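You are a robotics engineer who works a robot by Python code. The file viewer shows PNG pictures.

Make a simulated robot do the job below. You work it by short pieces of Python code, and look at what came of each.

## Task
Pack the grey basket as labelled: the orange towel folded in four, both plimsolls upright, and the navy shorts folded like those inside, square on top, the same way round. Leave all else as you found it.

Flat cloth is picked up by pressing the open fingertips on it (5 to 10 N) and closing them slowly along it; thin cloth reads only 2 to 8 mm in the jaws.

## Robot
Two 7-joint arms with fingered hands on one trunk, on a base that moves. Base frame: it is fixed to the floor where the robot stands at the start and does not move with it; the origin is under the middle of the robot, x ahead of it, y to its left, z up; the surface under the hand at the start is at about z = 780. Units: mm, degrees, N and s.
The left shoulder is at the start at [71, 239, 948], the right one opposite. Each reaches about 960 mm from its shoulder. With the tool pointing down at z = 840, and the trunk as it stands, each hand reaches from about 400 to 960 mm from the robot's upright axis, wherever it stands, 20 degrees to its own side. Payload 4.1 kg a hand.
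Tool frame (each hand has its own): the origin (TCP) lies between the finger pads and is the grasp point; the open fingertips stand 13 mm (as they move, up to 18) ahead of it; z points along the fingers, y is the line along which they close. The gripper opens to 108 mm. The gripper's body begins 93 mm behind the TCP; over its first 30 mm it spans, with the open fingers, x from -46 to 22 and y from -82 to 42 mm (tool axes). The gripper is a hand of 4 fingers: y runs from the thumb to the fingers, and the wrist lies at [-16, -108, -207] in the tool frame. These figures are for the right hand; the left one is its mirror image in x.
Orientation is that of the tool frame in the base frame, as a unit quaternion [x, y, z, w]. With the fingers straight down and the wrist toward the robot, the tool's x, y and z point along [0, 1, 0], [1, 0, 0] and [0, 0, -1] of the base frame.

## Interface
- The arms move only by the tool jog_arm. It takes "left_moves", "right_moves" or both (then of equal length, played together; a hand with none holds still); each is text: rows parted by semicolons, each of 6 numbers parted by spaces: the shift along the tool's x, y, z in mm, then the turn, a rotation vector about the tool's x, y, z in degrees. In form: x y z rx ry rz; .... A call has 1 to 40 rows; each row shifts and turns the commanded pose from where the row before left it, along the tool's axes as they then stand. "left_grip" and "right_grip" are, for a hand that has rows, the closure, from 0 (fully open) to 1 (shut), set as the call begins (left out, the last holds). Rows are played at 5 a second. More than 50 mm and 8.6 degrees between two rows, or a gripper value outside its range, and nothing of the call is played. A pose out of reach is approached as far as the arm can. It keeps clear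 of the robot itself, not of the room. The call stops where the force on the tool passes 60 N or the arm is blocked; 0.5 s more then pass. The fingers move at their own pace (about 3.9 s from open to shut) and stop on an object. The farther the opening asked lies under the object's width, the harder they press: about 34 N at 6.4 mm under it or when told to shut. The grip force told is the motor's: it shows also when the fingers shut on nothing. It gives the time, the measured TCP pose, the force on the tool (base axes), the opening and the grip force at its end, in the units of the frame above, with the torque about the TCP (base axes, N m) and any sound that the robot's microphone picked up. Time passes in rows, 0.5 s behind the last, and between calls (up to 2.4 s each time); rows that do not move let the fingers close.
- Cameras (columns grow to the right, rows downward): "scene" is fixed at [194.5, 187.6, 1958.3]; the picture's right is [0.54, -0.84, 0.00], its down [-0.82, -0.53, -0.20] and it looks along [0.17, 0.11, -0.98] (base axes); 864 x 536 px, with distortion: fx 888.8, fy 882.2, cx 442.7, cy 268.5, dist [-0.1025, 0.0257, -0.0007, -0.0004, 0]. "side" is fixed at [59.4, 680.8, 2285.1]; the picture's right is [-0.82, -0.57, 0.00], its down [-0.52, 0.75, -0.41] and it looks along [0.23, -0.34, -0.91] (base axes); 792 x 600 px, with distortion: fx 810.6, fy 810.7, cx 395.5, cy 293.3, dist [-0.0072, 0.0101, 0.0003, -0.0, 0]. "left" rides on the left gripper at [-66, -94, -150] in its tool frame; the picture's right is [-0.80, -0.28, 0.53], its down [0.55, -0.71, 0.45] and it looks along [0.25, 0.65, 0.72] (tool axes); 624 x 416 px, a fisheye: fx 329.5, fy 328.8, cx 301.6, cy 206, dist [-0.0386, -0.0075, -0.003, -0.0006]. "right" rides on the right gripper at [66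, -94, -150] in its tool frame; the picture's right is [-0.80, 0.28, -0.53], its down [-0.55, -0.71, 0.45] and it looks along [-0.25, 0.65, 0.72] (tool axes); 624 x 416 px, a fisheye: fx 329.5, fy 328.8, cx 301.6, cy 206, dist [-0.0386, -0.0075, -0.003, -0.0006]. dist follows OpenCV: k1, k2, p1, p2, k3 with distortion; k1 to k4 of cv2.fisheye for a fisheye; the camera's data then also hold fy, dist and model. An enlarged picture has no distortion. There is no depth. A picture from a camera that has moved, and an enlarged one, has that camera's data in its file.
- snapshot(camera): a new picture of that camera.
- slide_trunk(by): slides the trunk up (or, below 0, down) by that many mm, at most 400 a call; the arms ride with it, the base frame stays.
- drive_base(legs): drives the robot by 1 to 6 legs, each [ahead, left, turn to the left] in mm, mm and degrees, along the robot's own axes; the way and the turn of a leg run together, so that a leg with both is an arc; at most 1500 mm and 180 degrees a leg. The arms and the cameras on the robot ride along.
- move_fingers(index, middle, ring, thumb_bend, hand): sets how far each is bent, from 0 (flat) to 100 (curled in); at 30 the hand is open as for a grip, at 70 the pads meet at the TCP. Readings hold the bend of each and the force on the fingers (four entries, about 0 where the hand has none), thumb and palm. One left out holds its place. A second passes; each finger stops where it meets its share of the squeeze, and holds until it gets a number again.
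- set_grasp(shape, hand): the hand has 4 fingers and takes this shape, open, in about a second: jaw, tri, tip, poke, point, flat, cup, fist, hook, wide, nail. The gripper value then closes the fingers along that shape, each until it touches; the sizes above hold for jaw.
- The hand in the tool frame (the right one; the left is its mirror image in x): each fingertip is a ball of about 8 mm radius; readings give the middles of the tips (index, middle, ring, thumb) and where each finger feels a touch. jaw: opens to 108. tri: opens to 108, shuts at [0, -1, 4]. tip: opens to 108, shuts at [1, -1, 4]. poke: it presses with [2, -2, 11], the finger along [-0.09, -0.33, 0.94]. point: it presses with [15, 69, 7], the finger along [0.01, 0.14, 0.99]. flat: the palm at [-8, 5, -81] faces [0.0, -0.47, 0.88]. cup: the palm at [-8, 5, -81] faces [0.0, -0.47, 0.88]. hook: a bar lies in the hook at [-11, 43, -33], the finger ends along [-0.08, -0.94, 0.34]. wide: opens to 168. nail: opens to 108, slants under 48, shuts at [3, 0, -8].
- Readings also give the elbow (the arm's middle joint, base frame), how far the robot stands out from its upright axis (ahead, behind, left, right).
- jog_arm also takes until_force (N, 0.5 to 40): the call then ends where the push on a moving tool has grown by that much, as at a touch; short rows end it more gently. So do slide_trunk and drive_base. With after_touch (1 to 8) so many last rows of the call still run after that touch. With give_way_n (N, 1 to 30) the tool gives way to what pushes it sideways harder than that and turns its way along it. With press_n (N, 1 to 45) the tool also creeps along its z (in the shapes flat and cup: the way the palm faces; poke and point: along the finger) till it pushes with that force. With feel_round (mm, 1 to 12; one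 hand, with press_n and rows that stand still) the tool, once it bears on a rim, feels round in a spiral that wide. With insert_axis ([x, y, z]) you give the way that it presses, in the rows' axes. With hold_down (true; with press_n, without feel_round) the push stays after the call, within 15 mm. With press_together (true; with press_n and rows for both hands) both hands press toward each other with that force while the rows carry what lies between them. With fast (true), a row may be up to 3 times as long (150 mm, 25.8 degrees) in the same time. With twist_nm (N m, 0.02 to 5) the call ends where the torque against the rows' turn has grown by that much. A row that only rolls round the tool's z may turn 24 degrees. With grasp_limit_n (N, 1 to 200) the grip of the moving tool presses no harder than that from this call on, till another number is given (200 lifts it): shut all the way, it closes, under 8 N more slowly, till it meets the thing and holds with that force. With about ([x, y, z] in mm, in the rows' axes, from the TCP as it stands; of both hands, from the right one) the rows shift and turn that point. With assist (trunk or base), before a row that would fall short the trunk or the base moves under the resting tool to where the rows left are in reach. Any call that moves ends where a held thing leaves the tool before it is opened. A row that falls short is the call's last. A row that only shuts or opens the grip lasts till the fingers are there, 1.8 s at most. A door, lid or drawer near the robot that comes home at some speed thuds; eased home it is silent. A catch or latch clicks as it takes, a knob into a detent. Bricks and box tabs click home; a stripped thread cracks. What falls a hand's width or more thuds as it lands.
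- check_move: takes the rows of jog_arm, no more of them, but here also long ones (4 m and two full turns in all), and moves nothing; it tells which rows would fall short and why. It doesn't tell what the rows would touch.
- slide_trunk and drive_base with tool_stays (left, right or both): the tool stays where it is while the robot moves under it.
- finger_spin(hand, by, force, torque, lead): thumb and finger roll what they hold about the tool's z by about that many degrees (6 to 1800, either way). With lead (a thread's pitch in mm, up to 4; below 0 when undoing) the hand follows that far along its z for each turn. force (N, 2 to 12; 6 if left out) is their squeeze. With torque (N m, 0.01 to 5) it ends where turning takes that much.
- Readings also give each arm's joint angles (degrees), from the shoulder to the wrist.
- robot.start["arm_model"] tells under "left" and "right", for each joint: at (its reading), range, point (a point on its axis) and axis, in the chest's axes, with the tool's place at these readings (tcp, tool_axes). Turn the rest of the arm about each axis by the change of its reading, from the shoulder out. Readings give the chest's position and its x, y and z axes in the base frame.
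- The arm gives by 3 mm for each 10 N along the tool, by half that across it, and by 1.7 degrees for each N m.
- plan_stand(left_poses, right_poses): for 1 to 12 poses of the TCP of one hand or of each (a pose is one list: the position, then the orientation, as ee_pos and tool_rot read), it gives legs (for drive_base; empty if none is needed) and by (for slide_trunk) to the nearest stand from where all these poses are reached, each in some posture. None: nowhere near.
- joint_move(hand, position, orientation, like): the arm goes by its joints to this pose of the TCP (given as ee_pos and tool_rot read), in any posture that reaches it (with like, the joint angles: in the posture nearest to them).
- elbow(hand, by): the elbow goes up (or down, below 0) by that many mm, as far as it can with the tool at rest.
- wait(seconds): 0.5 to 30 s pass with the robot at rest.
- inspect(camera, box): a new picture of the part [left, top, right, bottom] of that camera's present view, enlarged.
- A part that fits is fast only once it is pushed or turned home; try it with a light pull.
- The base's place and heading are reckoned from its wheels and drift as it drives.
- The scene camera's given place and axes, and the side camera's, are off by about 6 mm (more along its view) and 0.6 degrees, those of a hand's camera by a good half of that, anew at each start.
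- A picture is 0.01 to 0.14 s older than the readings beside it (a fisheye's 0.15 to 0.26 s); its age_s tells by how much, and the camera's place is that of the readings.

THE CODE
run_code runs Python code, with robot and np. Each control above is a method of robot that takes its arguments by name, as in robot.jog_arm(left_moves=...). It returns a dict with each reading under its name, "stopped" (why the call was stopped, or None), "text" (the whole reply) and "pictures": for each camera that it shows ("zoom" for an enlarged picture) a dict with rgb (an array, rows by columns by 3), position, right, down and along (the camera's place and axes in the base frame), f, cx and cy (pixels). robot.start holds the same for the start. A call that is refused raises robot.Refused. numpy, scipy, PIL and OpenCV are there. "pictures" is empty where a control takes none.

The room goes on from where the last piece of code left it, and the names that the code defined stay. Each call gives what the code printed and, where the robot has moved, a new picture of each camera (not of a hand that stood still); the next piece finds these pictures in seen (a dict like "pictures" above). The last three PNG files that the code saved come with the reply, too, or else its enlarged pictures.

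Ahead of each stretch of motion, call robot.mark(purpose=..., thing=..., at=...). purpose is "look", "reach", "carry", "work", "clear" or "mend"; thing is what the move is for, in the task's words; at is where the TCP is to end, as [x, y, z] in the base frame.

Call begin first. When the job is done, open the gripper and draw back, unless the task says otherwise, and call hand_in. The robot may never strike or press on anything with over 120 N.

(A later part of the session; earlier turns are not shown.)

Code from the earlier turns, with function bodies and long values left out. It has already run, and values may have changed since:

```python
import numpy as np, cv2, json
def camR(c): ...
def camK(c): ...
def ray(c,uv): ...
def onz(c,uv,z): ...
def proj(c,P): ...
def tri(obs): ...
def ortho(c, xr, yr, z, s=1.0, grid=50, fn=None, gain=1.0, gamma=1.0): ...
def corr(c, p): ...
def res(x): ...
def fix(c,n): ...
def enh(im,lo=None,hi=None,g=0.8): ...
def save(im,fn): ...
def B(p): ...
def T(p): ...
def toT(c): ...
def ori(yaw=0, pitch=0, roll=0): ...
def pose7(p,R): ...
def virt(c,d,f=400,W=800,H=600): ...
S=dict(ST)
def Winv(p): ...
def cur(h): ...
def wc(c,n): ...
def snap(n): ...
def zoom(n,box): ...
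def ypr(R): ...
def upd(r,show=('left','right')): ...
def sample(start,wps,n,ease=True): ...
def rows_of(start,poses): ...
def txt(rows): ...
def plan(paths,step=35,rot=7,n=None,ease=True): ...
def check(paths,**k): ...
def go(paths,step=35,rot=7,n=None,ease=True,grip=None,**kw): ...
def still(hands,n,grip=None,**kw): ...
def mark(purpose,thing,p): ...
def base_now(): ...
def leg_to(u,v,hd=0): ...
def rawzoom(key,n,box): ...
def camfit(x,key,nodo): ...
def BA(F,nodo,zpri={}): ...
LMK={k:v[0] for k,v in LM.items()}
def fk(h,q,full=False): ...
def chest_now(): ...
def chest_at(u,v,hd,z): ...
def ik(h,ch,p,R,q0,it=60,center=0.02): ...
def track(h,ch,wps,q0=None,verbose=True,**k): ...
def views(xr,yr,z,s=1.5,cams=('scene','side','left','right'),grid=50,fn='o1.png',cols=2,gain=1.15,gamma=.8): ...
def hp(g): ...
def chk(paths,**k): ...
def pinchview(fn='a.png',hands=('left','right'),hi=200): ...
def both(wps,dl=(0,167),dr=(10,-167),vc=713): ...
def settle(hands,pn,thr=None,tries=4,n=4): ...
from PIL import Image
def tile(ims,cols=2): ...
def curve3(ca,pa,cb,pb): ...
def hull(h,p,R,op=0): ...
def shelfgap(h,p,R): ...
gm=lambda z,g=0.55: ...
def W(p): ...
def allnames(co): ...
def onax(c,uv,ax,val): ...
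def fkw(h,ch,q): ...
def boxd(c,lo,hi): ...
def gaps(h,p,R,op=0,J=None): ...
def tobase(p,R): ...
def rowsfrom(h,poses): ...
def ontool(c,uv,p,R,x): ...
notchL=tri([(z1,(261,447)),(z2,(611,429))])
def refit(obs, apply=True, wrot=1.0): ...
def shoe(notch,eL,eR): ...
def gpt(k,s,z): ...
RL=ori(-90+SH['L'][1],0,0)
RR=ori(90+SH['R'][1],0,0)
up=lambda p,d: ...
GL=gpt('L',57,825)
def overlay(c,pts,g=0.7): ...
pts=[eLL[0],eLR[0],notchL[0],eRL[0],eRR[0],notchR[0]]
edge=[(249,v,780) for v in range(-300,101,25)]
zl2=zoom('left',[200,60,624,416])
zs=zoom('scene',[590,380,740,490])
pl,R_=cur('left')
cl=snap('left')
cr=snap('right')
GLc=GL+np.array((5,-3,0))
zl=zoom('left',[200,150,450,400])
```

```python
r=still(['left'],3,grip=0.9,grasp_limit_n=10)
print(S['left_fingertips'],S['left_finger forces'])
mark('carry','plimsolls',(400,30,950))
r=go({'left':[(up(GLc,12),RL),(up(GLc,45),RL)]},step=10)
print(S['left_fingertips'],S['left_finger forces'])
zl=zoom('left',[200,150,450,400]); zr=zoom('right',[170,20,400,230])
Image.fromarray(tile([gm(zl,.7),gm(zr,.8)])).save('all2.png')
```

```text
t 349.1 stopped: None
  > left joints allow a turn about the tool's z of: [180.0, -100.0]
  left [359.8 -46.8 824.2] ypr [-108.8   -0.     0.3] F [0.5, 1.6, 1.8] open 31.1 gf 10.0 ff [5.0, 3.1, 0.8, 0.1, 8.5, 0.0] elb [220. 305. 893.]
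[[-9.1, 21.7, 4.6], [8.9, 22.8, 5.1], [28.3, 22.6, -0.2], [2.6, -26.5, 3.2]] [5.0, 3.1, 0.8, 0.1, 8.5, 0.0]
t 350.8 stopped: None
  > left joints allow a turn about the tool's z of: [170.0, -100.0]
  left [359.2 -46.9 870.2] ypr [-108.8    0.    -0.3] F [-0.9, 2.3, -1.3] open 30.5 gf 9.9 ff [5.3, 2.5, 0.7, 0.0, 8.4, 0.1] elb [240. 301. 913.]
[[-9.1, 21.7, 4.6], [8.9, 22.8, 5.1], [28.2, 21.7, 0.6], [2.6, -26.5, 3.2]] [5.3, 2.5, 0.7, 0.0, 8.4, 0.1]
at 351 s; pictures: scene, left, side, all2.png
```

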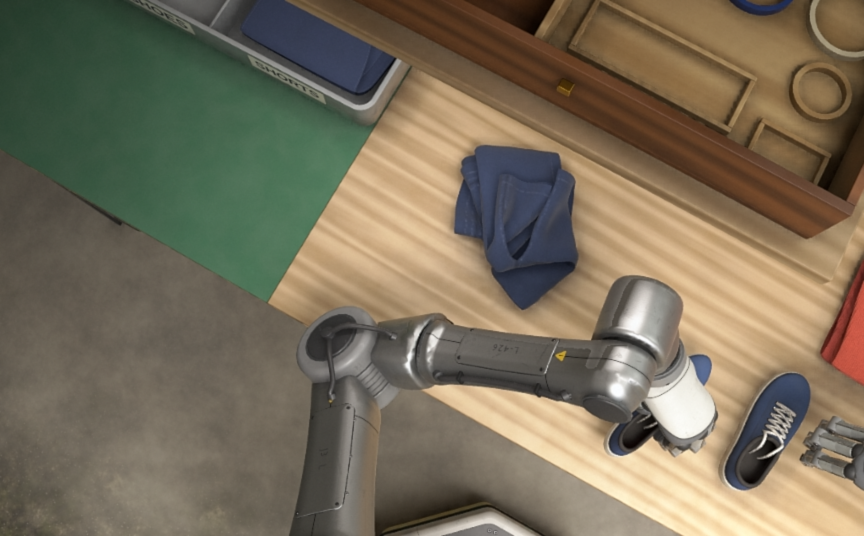

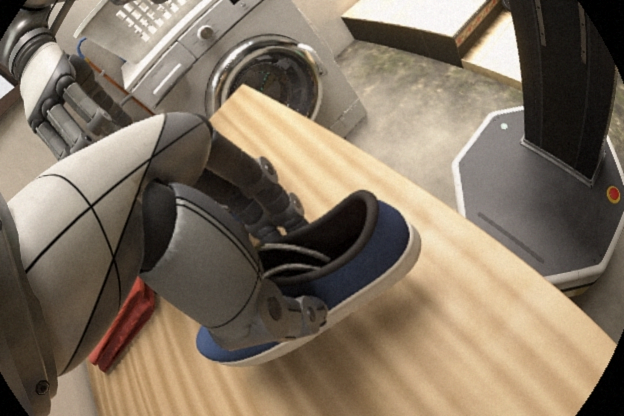

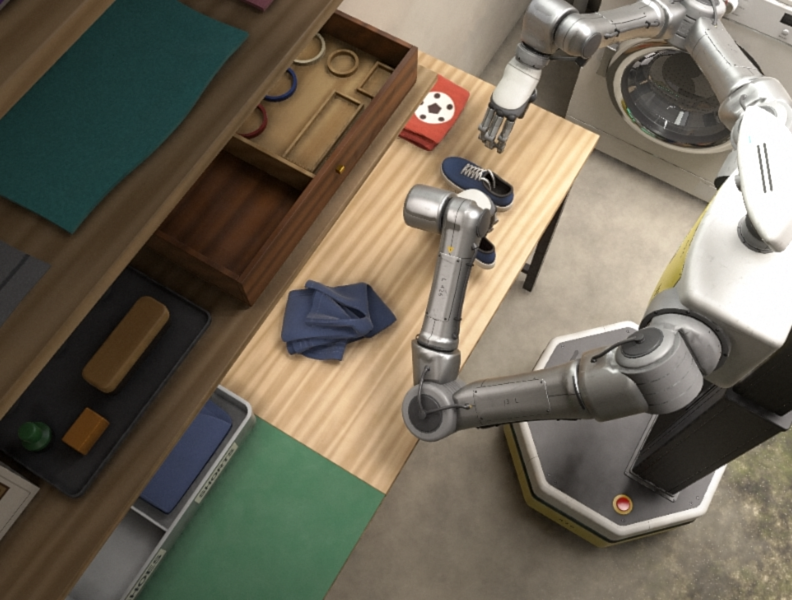

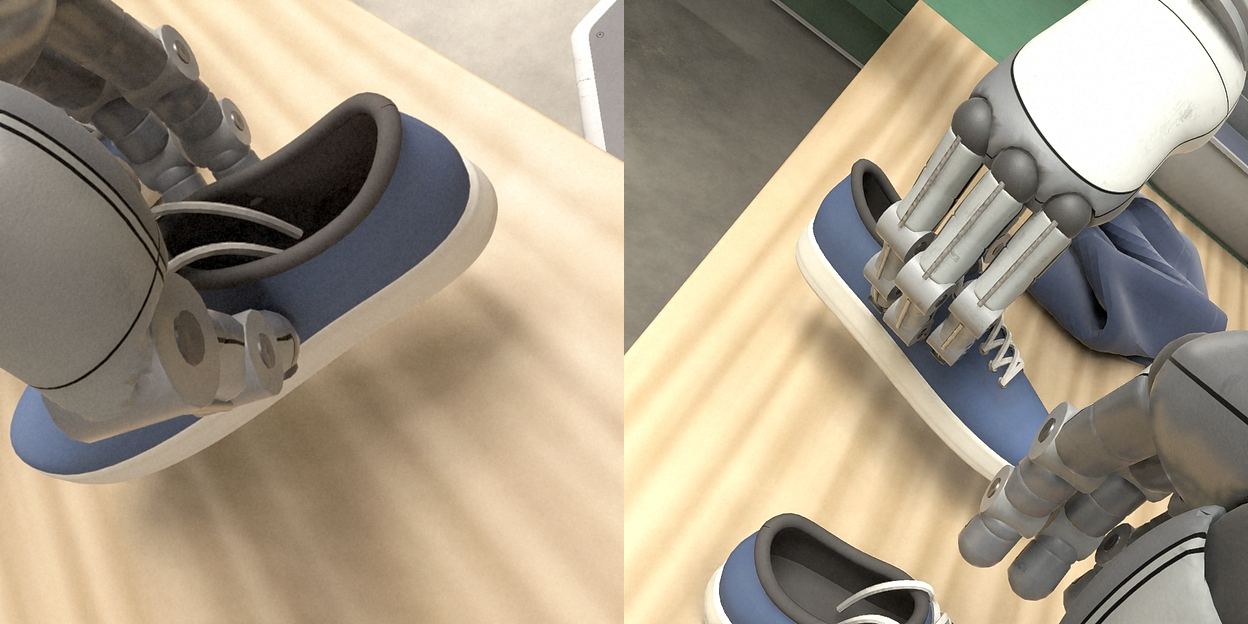

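```python
GRc=gpt('R',61,824)
Lp=[((400,-5,925),ori(-100,0,0)),((450,20,950),ori(-93,0,0)),((470,25,955),ori(-91,0,0))]
Rp=[(up(GRc,85)+np.array((0,-25,0)),RR),(up(GRc,45),RR),(GRc,RR)]
chk({'left':Lp,'right':Rp})
mark('reach','plimsolls',GRc)
r=go({'left':Lp,'right':Rp},step=16)
r=still(['right'],9,grip=0.9,grasp_limit_n=10)
print(S['right_fingertips'],S['right_finger forces'])
mark('carry','plimsolls',(470,-190,955))
r=go({'right':[(up(GRc,15),RR),(up(GRc,60),RR),((440,-200,935),ori(88,0,0)),((470,-200,955),ori(90,0,0))]},step=18)
print(S['right_fingertips'],S['right_finger forces'])
zl=zoom('left',[150,130,450,416]); zr=zoom('right',[130,130,430,416])
Image.fromarray(tile([gm(zl,.7),gm(zr,.8)])).save('all2.png')
```

```text
6 rows: ['every row is in reach']
t 354.7 stopped: None
  > left joints allow a turn about the tool's z of: [160.0, -170.0]
  > right joints allow a turn about the tool's z of: [100.0, -190.0]
  left [469.3  24.5 956.1] ypr [-91.1   0.    0.2] F [-1.3, 0.8, -0.8] open 31.1 gf 9.6 ff [5.2, 2.4, 0.8, 0.0, 8.1, 0.1] elb [268. 327. 979.]
  right [ 401.3 -195.5  823.9] ypr [83.4 -0.1 -0.3] F [0.5, -2.6, -0.9] open 77.6 gf 0.1 ff [0.1, 0.1, 0.0, 0.1, 0.1, 0.0] elb [ 196. -571.  958.]
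t 358.0 stopped: None
  > right joints allow a turn about the tool's z of: [100.0, -190.0]
  right [ 401.4 -195.5  823.6] ypr [83.4 -0.1 -0.3] F [0.7, -1.9, -1.8] open 35.8 gf 10.2 ff [4.1, 1.9, 1.1, 0.0, 7.3, 0.0] elb [ 196. -571.  958.]
[[9.2, 23.6, 3.5], [-9.9, 22.6, 3.5], [-27.1, 21.5, 0.1], [-1.9, -27.6, 2.9]] [4.1, 1.9, 1.1, 0.0, 7.3, 0.0]
t 360.9 stopped: None
  > right joints allow a turn about the tool's z of: [170.0, -160.0]
  right [ 470.4 -198.9  955.4] ypr [90.   0.2  0.2] F [1.3, -2.3, -2.1] open 33.0 gf 9.9 ff [4.9, 2.1, 0.1, 0.0, 7.2, 0.0] elb [ 263. -543. 1043.]
[[8.4, 22.0, 3.8], [-10.1, 22.0, 4.5], [-28.1, 19.2, -0.9], [-1.9, -27.6, 2.9]] [4.9, 2.1, 0.1, 0.0, 7.2, 0.0]
at 361 s; pictures: scene, right, left, side, all2.png
```

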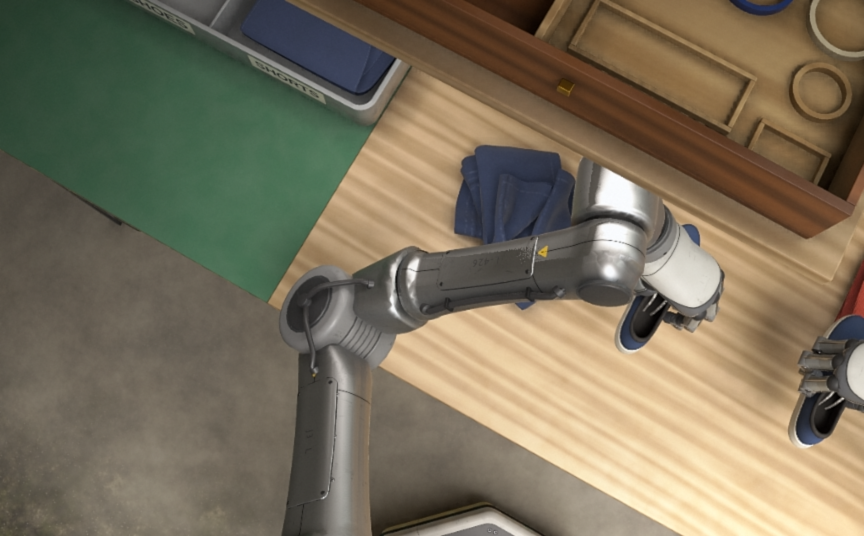

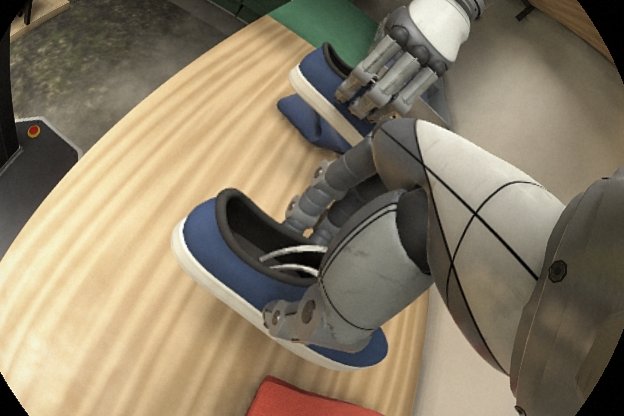

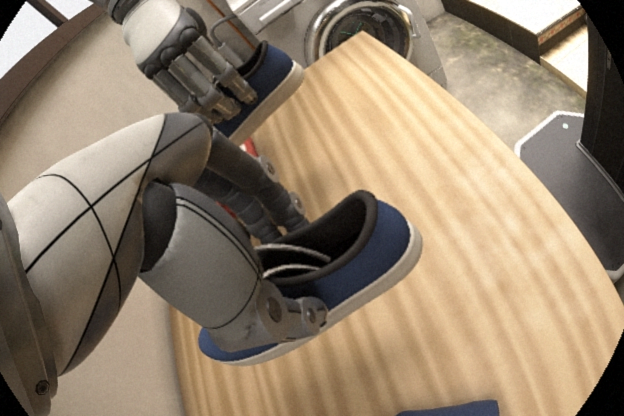

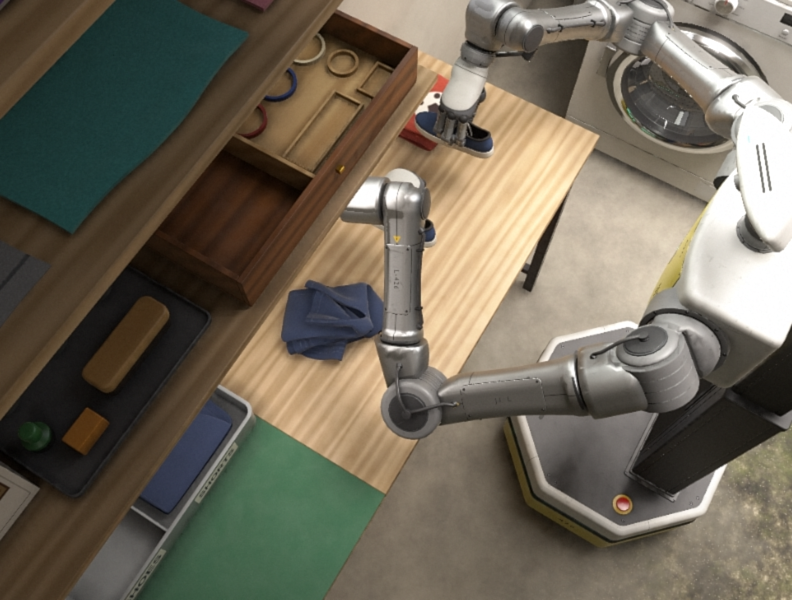

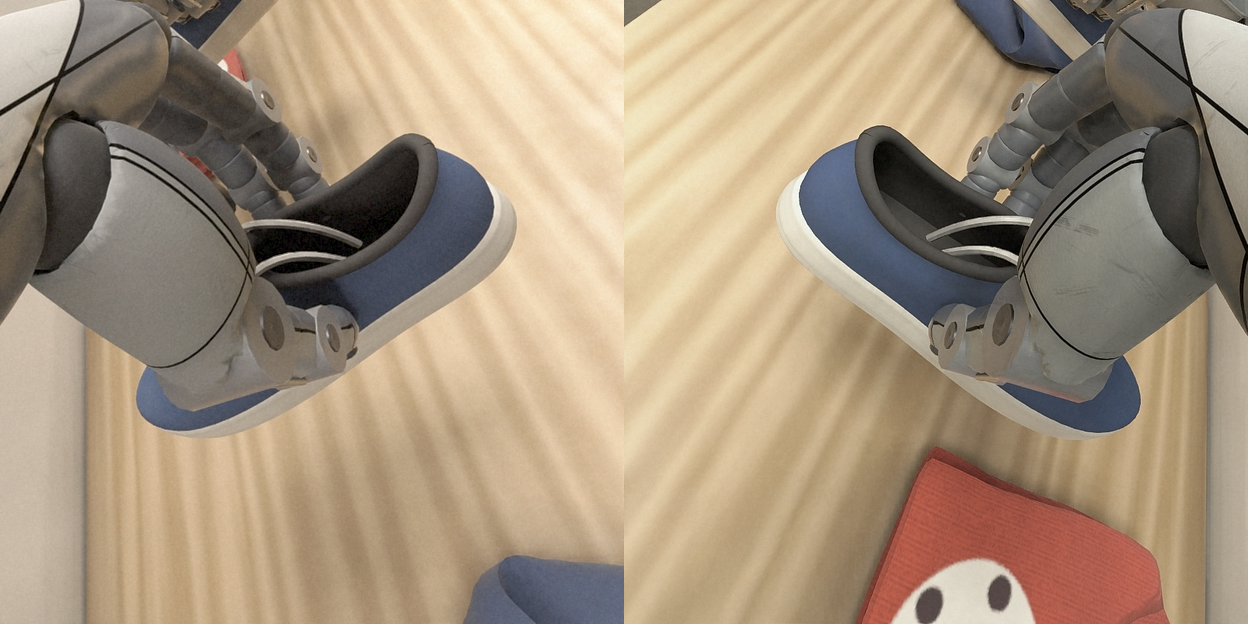

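```python
zs=zoom('scene',[590,200,864,470])
ortho(zs,(380,620),(-270,90),930,s=3,grid=20,fn='o1.png');
print(cur('left')[0],cur('right')[0])
mark('carry','plimsolls',(620,846,835))
print(leg_to(-120,785,0))
r=upd(robot.drive_base(legs=[leg_to(-120,785,0.0)]))
print(base_now(),S['left_finger forces'],S['right_finger forces'])
```

```text
[469.5  24.7 955.9] [ 470.4 -198.9  955.4]
[-7.3, 874.4, 1.11]
t 366.1 stopped: None
  left [471.6 900.4 955.5] ypr [-90.3   0.    0.2] F [-1.0, 0.6, -0.7] open 32.5 gf 9.9 ff [4.9, 2.1, 1.3, 0.1, 8.2, 0.0] elb [ 266. 1200.  979.]
  right [476.1 677.  955.3] ypr [90.9  0.2  0.1] F [0.6, -0.1, -2.2] open 33.3 gf 10.0 ff [4.8, 2.5, 0.1, 0.0, 7.3, 0.0] elb [ 273.  330. 1043.]
(np.float64(-116.99929586498908), np.float64(778.8755556728286), np.float64(-0.11355899005275688)) [4.9, 2.1, 1.3, 0.1, 8.2, 0.0] [4.8, 2.5, 0.1, 0.0, 7.3, 0.0]
at 366 s; pictures: scene, right, left, side, o1.png
```

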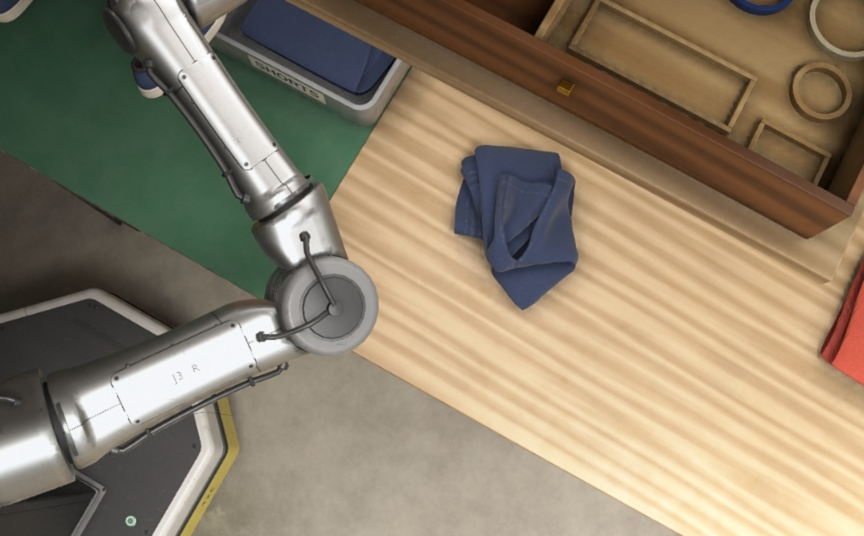

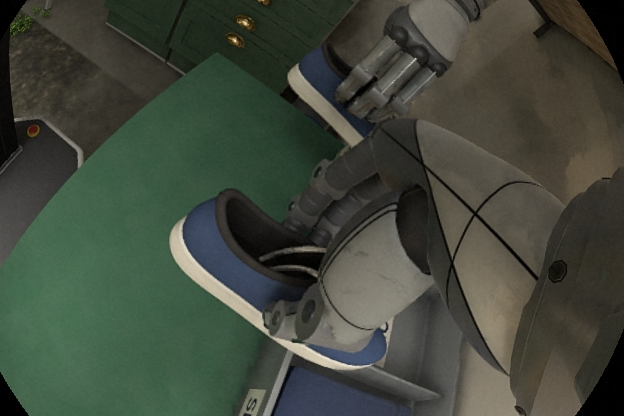

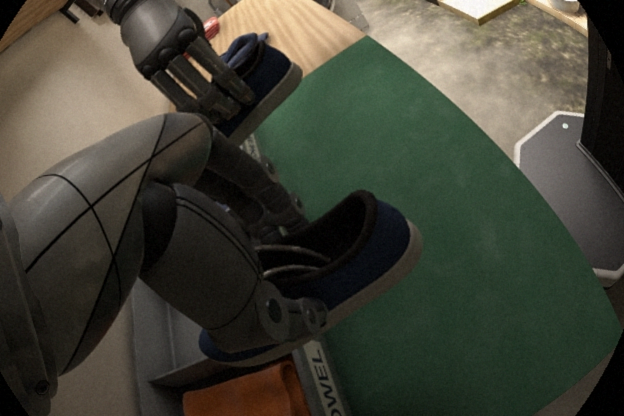

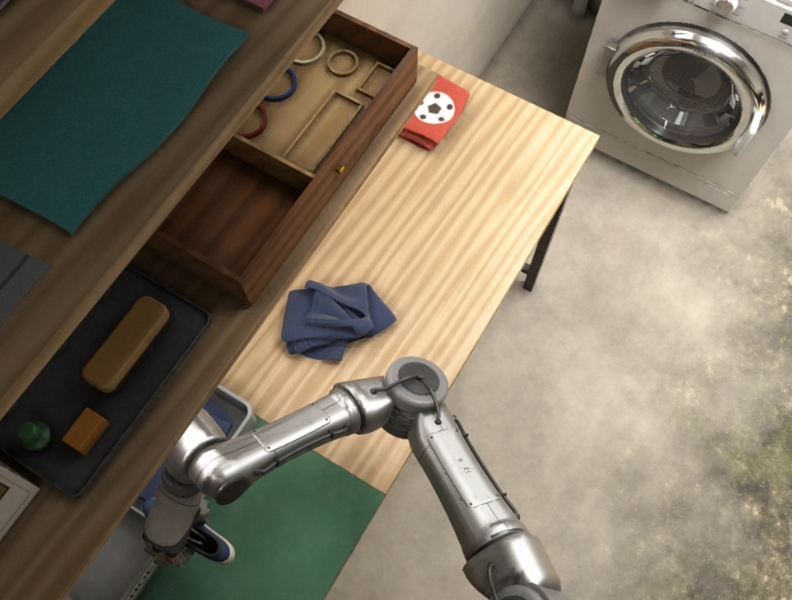

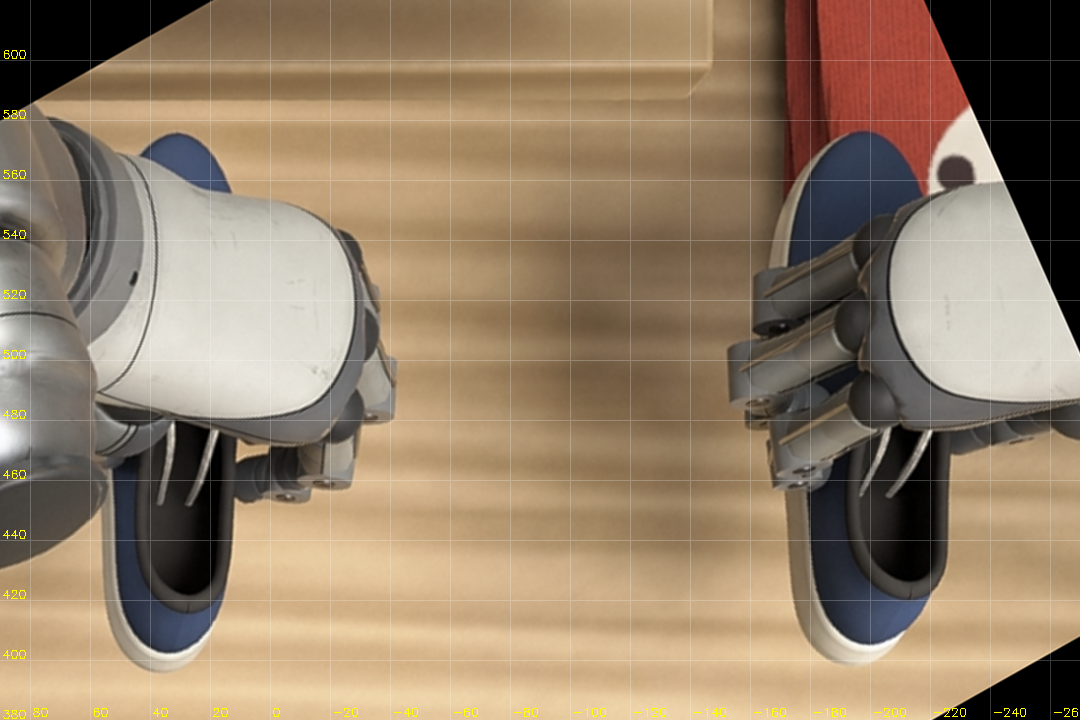

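```python
za=zoom('left',[130,320,350,416]); zb=zoom('left',[330,10,400,70]); zc=zoom('right',[230,320,460,416]); zd=zoom('right',[185,25,255,85])
known=[(773.6,897.1,844.7),(773.6,717,844.7),LMK['D'],(249,1088,781),LMK['tTL'],LMK['tTR'],LMK['tBR'],LMK['sTL'],LMK['sBL'],LMK['div'],(533.9,897,843)]
Image.fromarray(tile([overlay(z,known,0.55) for z in (za,zb,zc,zd)])).save('all2.png')
```

```text
at 366 s; pictures: all2.png
```

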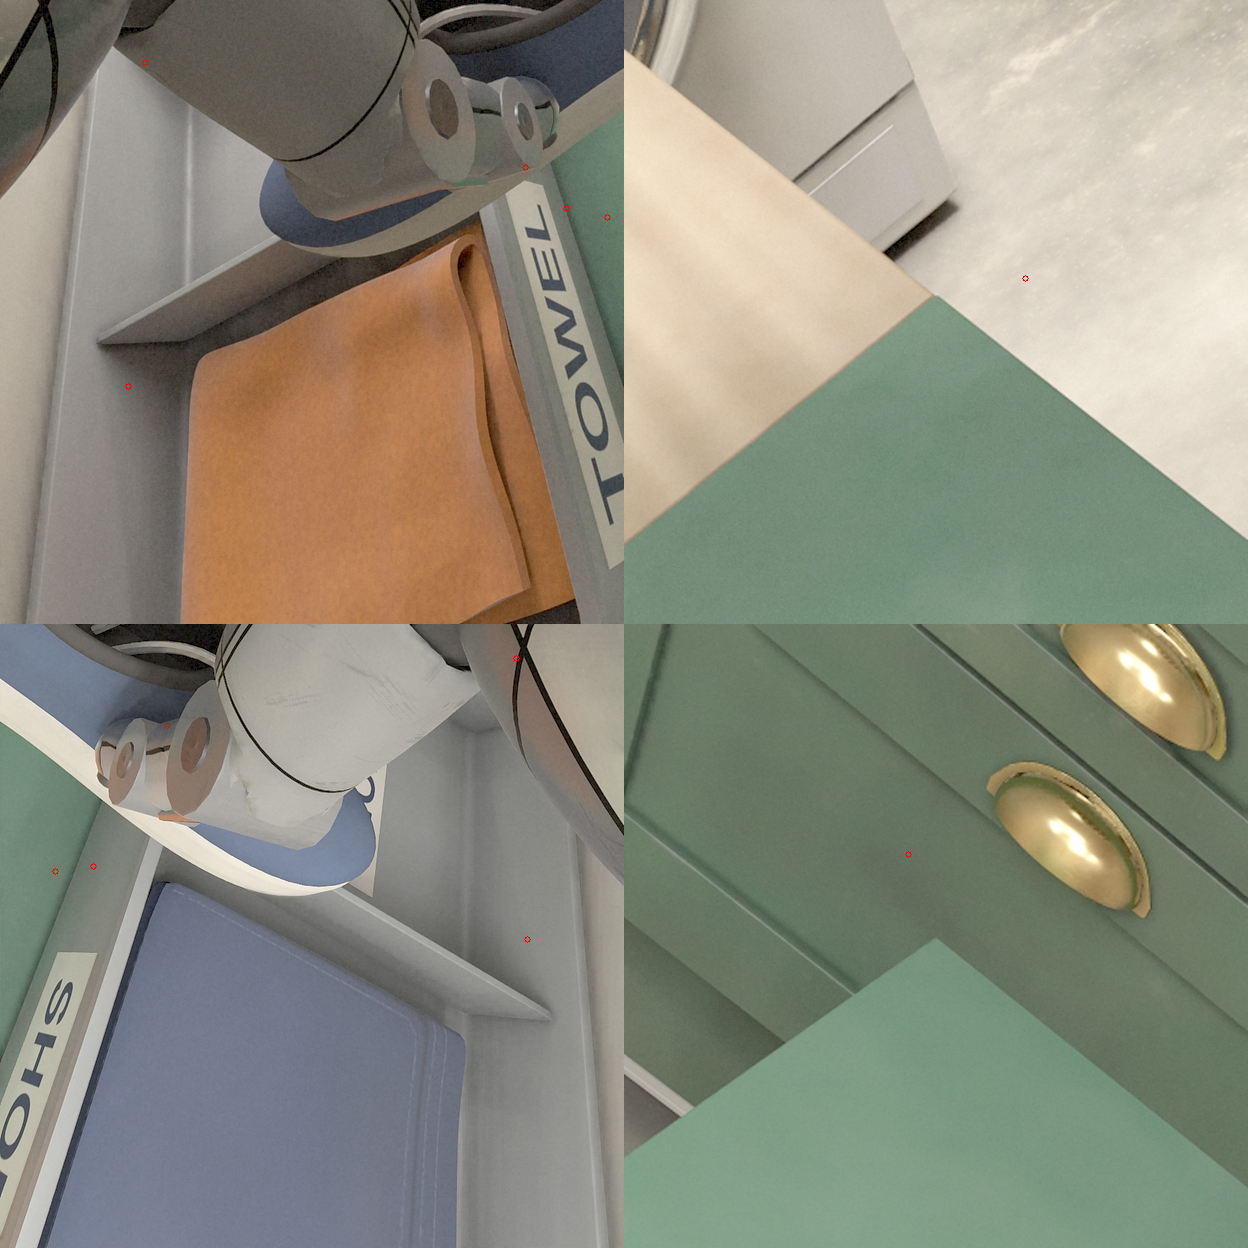

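```python
obs=[(za,(97,344),np.array((775,896.5,844))),(za,(507,182),LMK['tTR']),(za,(543,185),LMK['tBR']),(zb,(312,296),LMK['D']),
     (zc,(551,395),np.array((775,716.5,844))),(zc,(97,329),LMK['sTL']),(zc,(55,328),LMK['sBL']),(zd,(312,314),np.array((249,1088,781)))]
for c,px,P in obs: print(onz(c,px,P[2])-P)
refit(obs,wrot=0.3)
print(base_now(),cur('left')[0],cur('right')[0])
za=zoom('left',[130,320,350,416]); zb=zoom('left',[330,10,400,70]); zc=zoom('right',[230,320,460,416]); zd=zoom('right',[185,25,255,85])
for c,(c0,px,P) in zip([za,za,za,zb,zc,zc,zc,zd],obs): print(onz(c,px,P[2])-P)
```

```text
[ 27.1 -27.    0. ]
[ 21.4 -19.6   0. ]
[ 23.3 -23.9   0. ]
[ 15.2 -19.3   0. ]
[ 15.8 -30.5   0. ]
[ 13.5 -25.4   0. ]
[ 12.6 -26.2   0. ]
[ 18.5 -19.7   0. ]
fit [-18.6  13.4   0.9] [ 2.1 -1.6 -0.2 -2.2  1.  -0.5  0.5 -0.4  0.4 -1.2  1.6 -0.4  2.1 -0.6  1.4  1.1  0.3]
(np.float64(-135.6252323036531), np.float64(792.2764386828553), np.float64(0.7909374241188079)) [451.  923.1 955.5] [459.  699.7 955.3]
[6.9 0.9 0. ]
[0.9 4.2 0. ]
[ 2.7 -0.   0. ]
[1.9 0.2 0. ]
[-1.5 -2.7  0. ]
[-2.8 -1.6  0. ]
[-3.7 -2.4  0. ]
[-4.8 -0.2  0. ]
at 366 s; pictures: 540_zoom.png, 541_zoom.png, 542_zoom.png
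```

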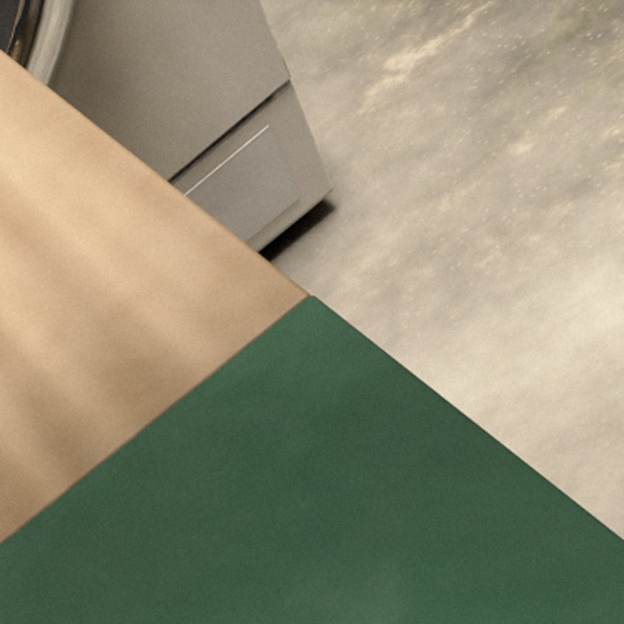

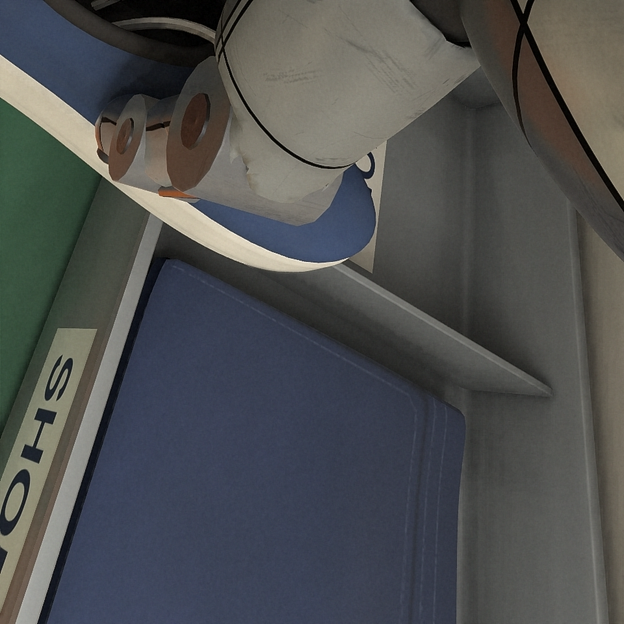

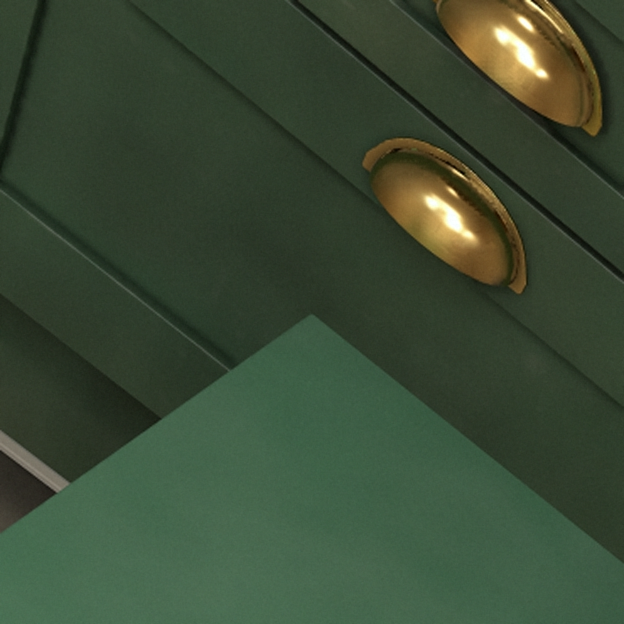

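```python
RL=ori(-88.5,0,0); RR=ori(90.3,0,0)
Lp=[((545,868,950),RL),((610,843,925),RL),((622,841,880),RL)]
chk({'left':Lp+[((622,841,833),RL)]}); track('left',chest_now(),Lp+[((622,841,833),RL)]); print([gaps('left',p,R,40) for p,R in Lp])
r=go({'left':Lp},step=20)
zl=zoom('left',[150,180,470,416]); zr=zoom('right',[260,30,500,260]); zs=zoom('scene',[60,0,300,110]); zd=zoom('side',[40,460,240,600])
Image.fromarray(tile([gm(zl,.55),gm(zr,.6),zs['rgb'],zd['rgb']])).save('all2.png')
```

```text
12 rows: ['every row is in reach']
    [545 868 950] q [ 63.  33. -32.  88.  87. -89. -32.] err 0.0 mg 26 elb [ 295. 1156. 1028.]
    [610 843 925] q [ 71.  26. -38.  65.  88. -84. -45.] err 0.0 mg 31 elb [ 320. 1097. 1059.]
    [622 841 880] q [ 71.  23. -41.  58.  88. -80. -50.] err 0.0 mg 35 elb [ 320. 1083. 1050.]
    [622 841 833] q [ 68.  22. -43.  56.  88. -77. -53.] err 0.0 mg 38 elb [ 316. 1077. 1032.]
[{'table': 156, 'basket': 79, 'shelf': 84, 'wall': 171}, {'table': 131, 'basket': 54, 'shelf': 109, 'wall': 106}, {'table': 86, 'basket': 9, 'shelf': 154, 'wall': 94}]
t 370.8 stopped: None
  > left joints allow a turn about the tool's z of: [20.0, -100.0]
  left [622.2 841.1 880. ] ypr [-88.6   0.1   0.1] F [2.4, 1.3, 0.9] open 32.2 gf 9.8 ff [5.6, 2.3, 0.7, 0.0, 8.0, 0.0] elb [ 314. 1073. 1030.]
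at 371 s; pictures: scene, left, side, all2.png
```

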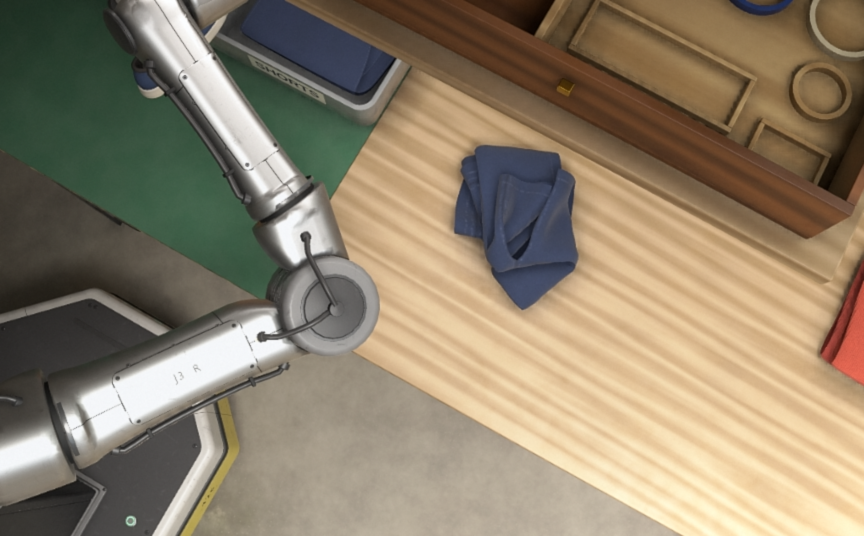

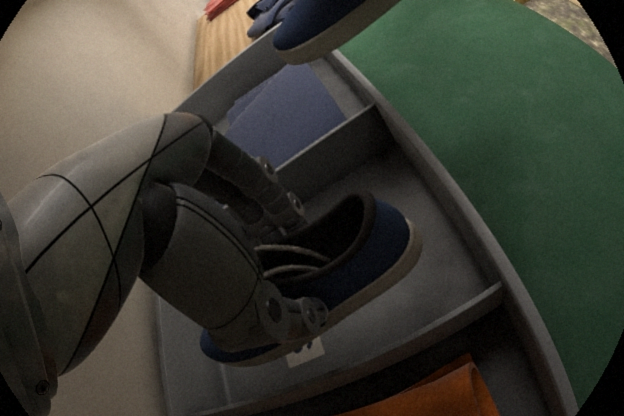

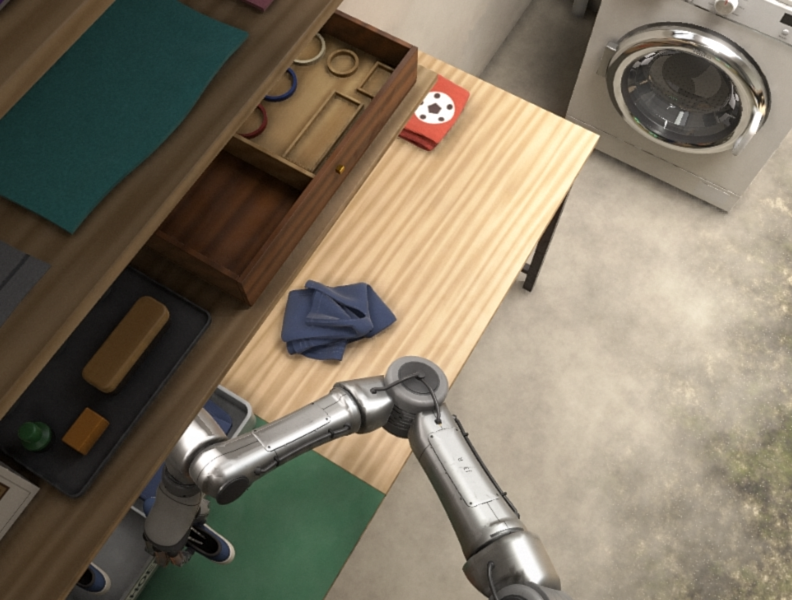

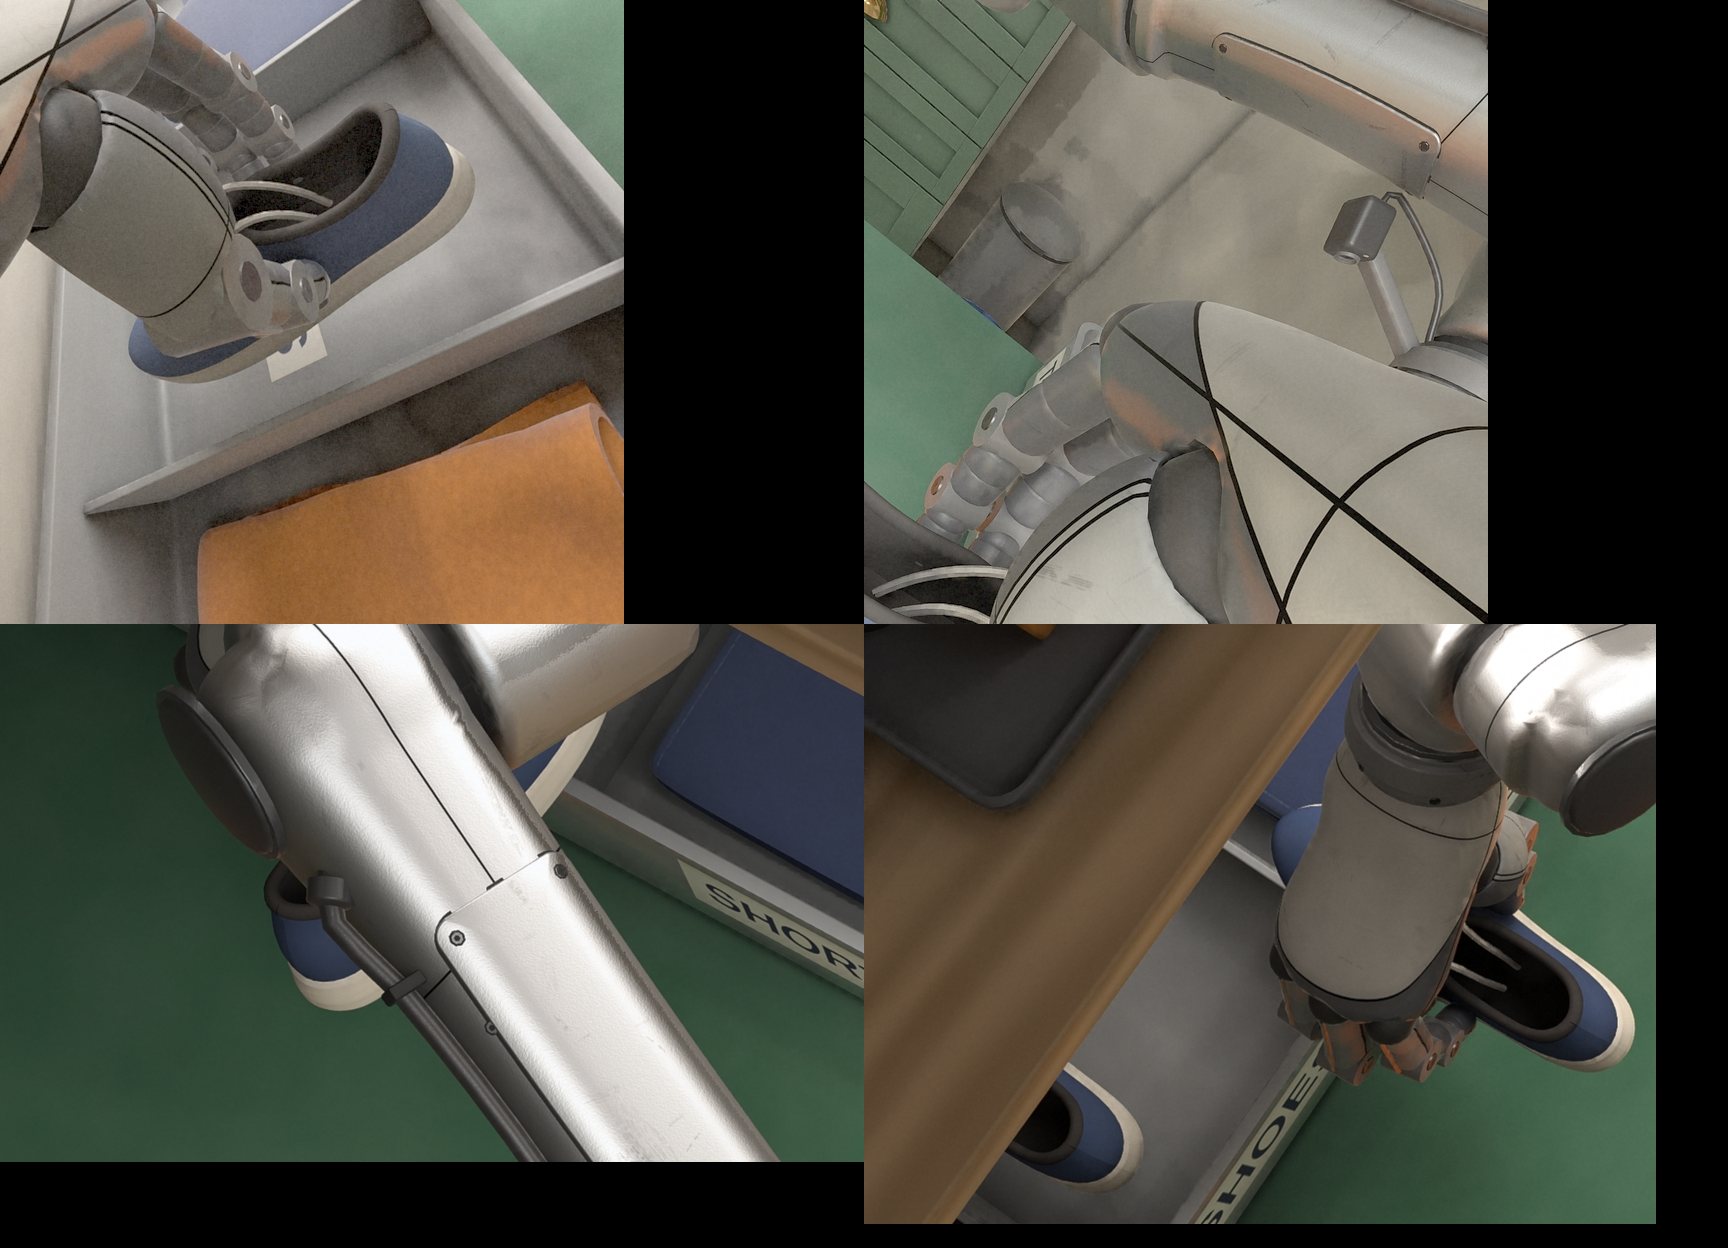

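```python
ortho(zl,(510,800),(700,940),843,s=3,grid=20,fn='o1.png',gain=1.2,gamma=0.55); ortho(zd,(510,800),(700,940),850,s=3,grid=20,fn='o2.png',gain=1.2,gamma=0.7)
Image.fromarray(tile([np.array(Image.open('o1.png').convert('RGB')),np.array(Image.open('o2.png').convert('RGB'))])).save('o1.png')
```

```text
at 371 s; pictures: o2.png, o1.png
```

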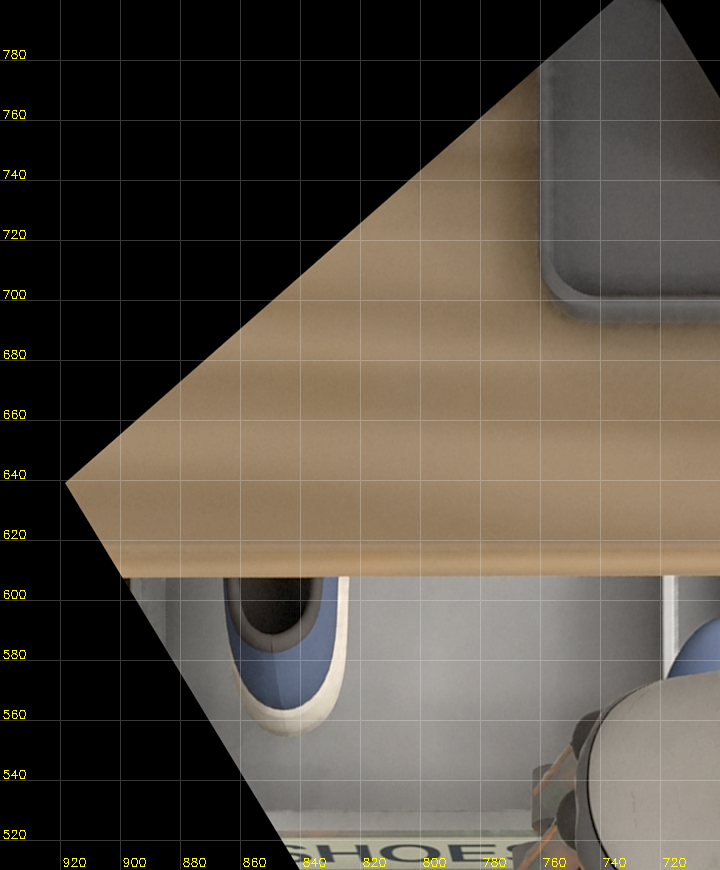

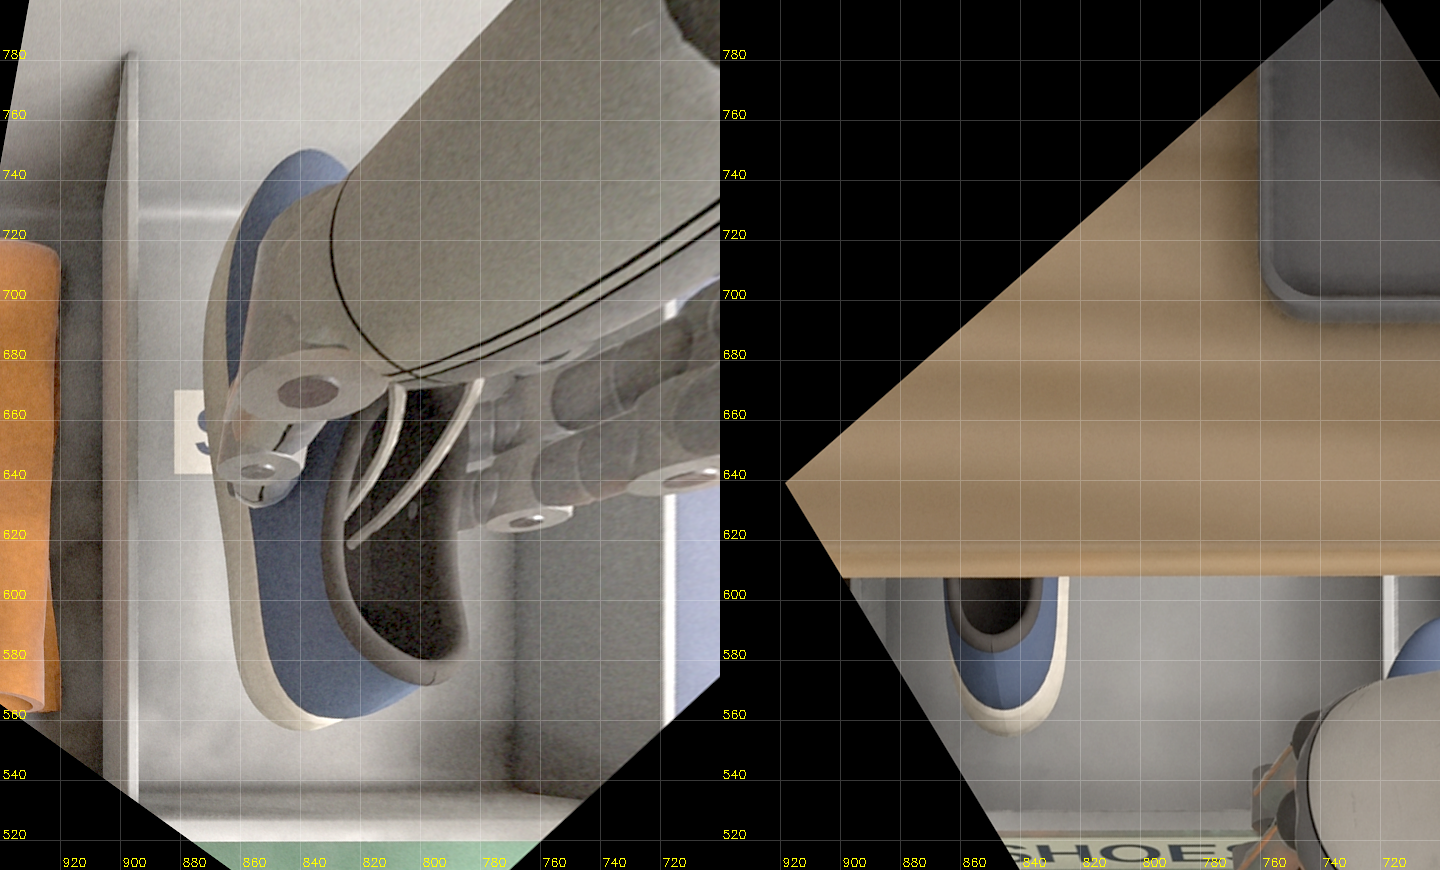

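```python
r=go({'left':[((622,844,850),RL),((622,844,833),RL)]},step=9)
print(S['left_finger forces'])
mark('clear','plimsolls',(520,960,960))
r=still(['left'],3,grip=0.55)
r=go({'left':[((622,843,860),RL),((618,845,895),RL)]},step=14)
zl=zoom('left',[150,180,470,416])
Image.fromarray(gm(zl,.55)).save('all2.png')
```

```text
t 372.7 stopped: None
  > left joints allow a turn about the tool's z of: [10.0, -100.0]
  left [621.3 844.6 833.3] ypr [-88.6   0.1   0.1] F [-0.3, 1.9, 0.2] open 31.4 gf 9.5 ff [4.9, 2.6, 0.6, 0.0, 8.1, 0.1] elb [ 307. 1070. 1009.]
[4.9, 2.6, 0.6, 0.0, 8.1, 0.1]
t 374.8 stopped: None
  > left joints allow a turn about the tool's z of: [10.0, -100.0]
  left [621.6 844.5 833.1] ypr [-88.6  -0.4  -0.2] F [0.4, 1.8, 1.5] open 48.2 gf 0.0 ff [0.0, 0.0, 0.1, 0.0, 0.3, 0.0] elb [ 308. 1068. 1011.]
t 376.5 stopped: None
  > left joints allow a turn about the tool's z of: [20.0, -110.0]
  left [617.8 845.  894.9] ypr [-88.6  -0.    0. ] F [0.4, 1.7, 0.8] open 47.9 gf 0.0 ff [0.0, 0.0, 0.1, 0.1, 0.1, 0.1] elb [ 314. 1079. 1031.]
at 376 s; pictures: scene, left, side, all2.png
```

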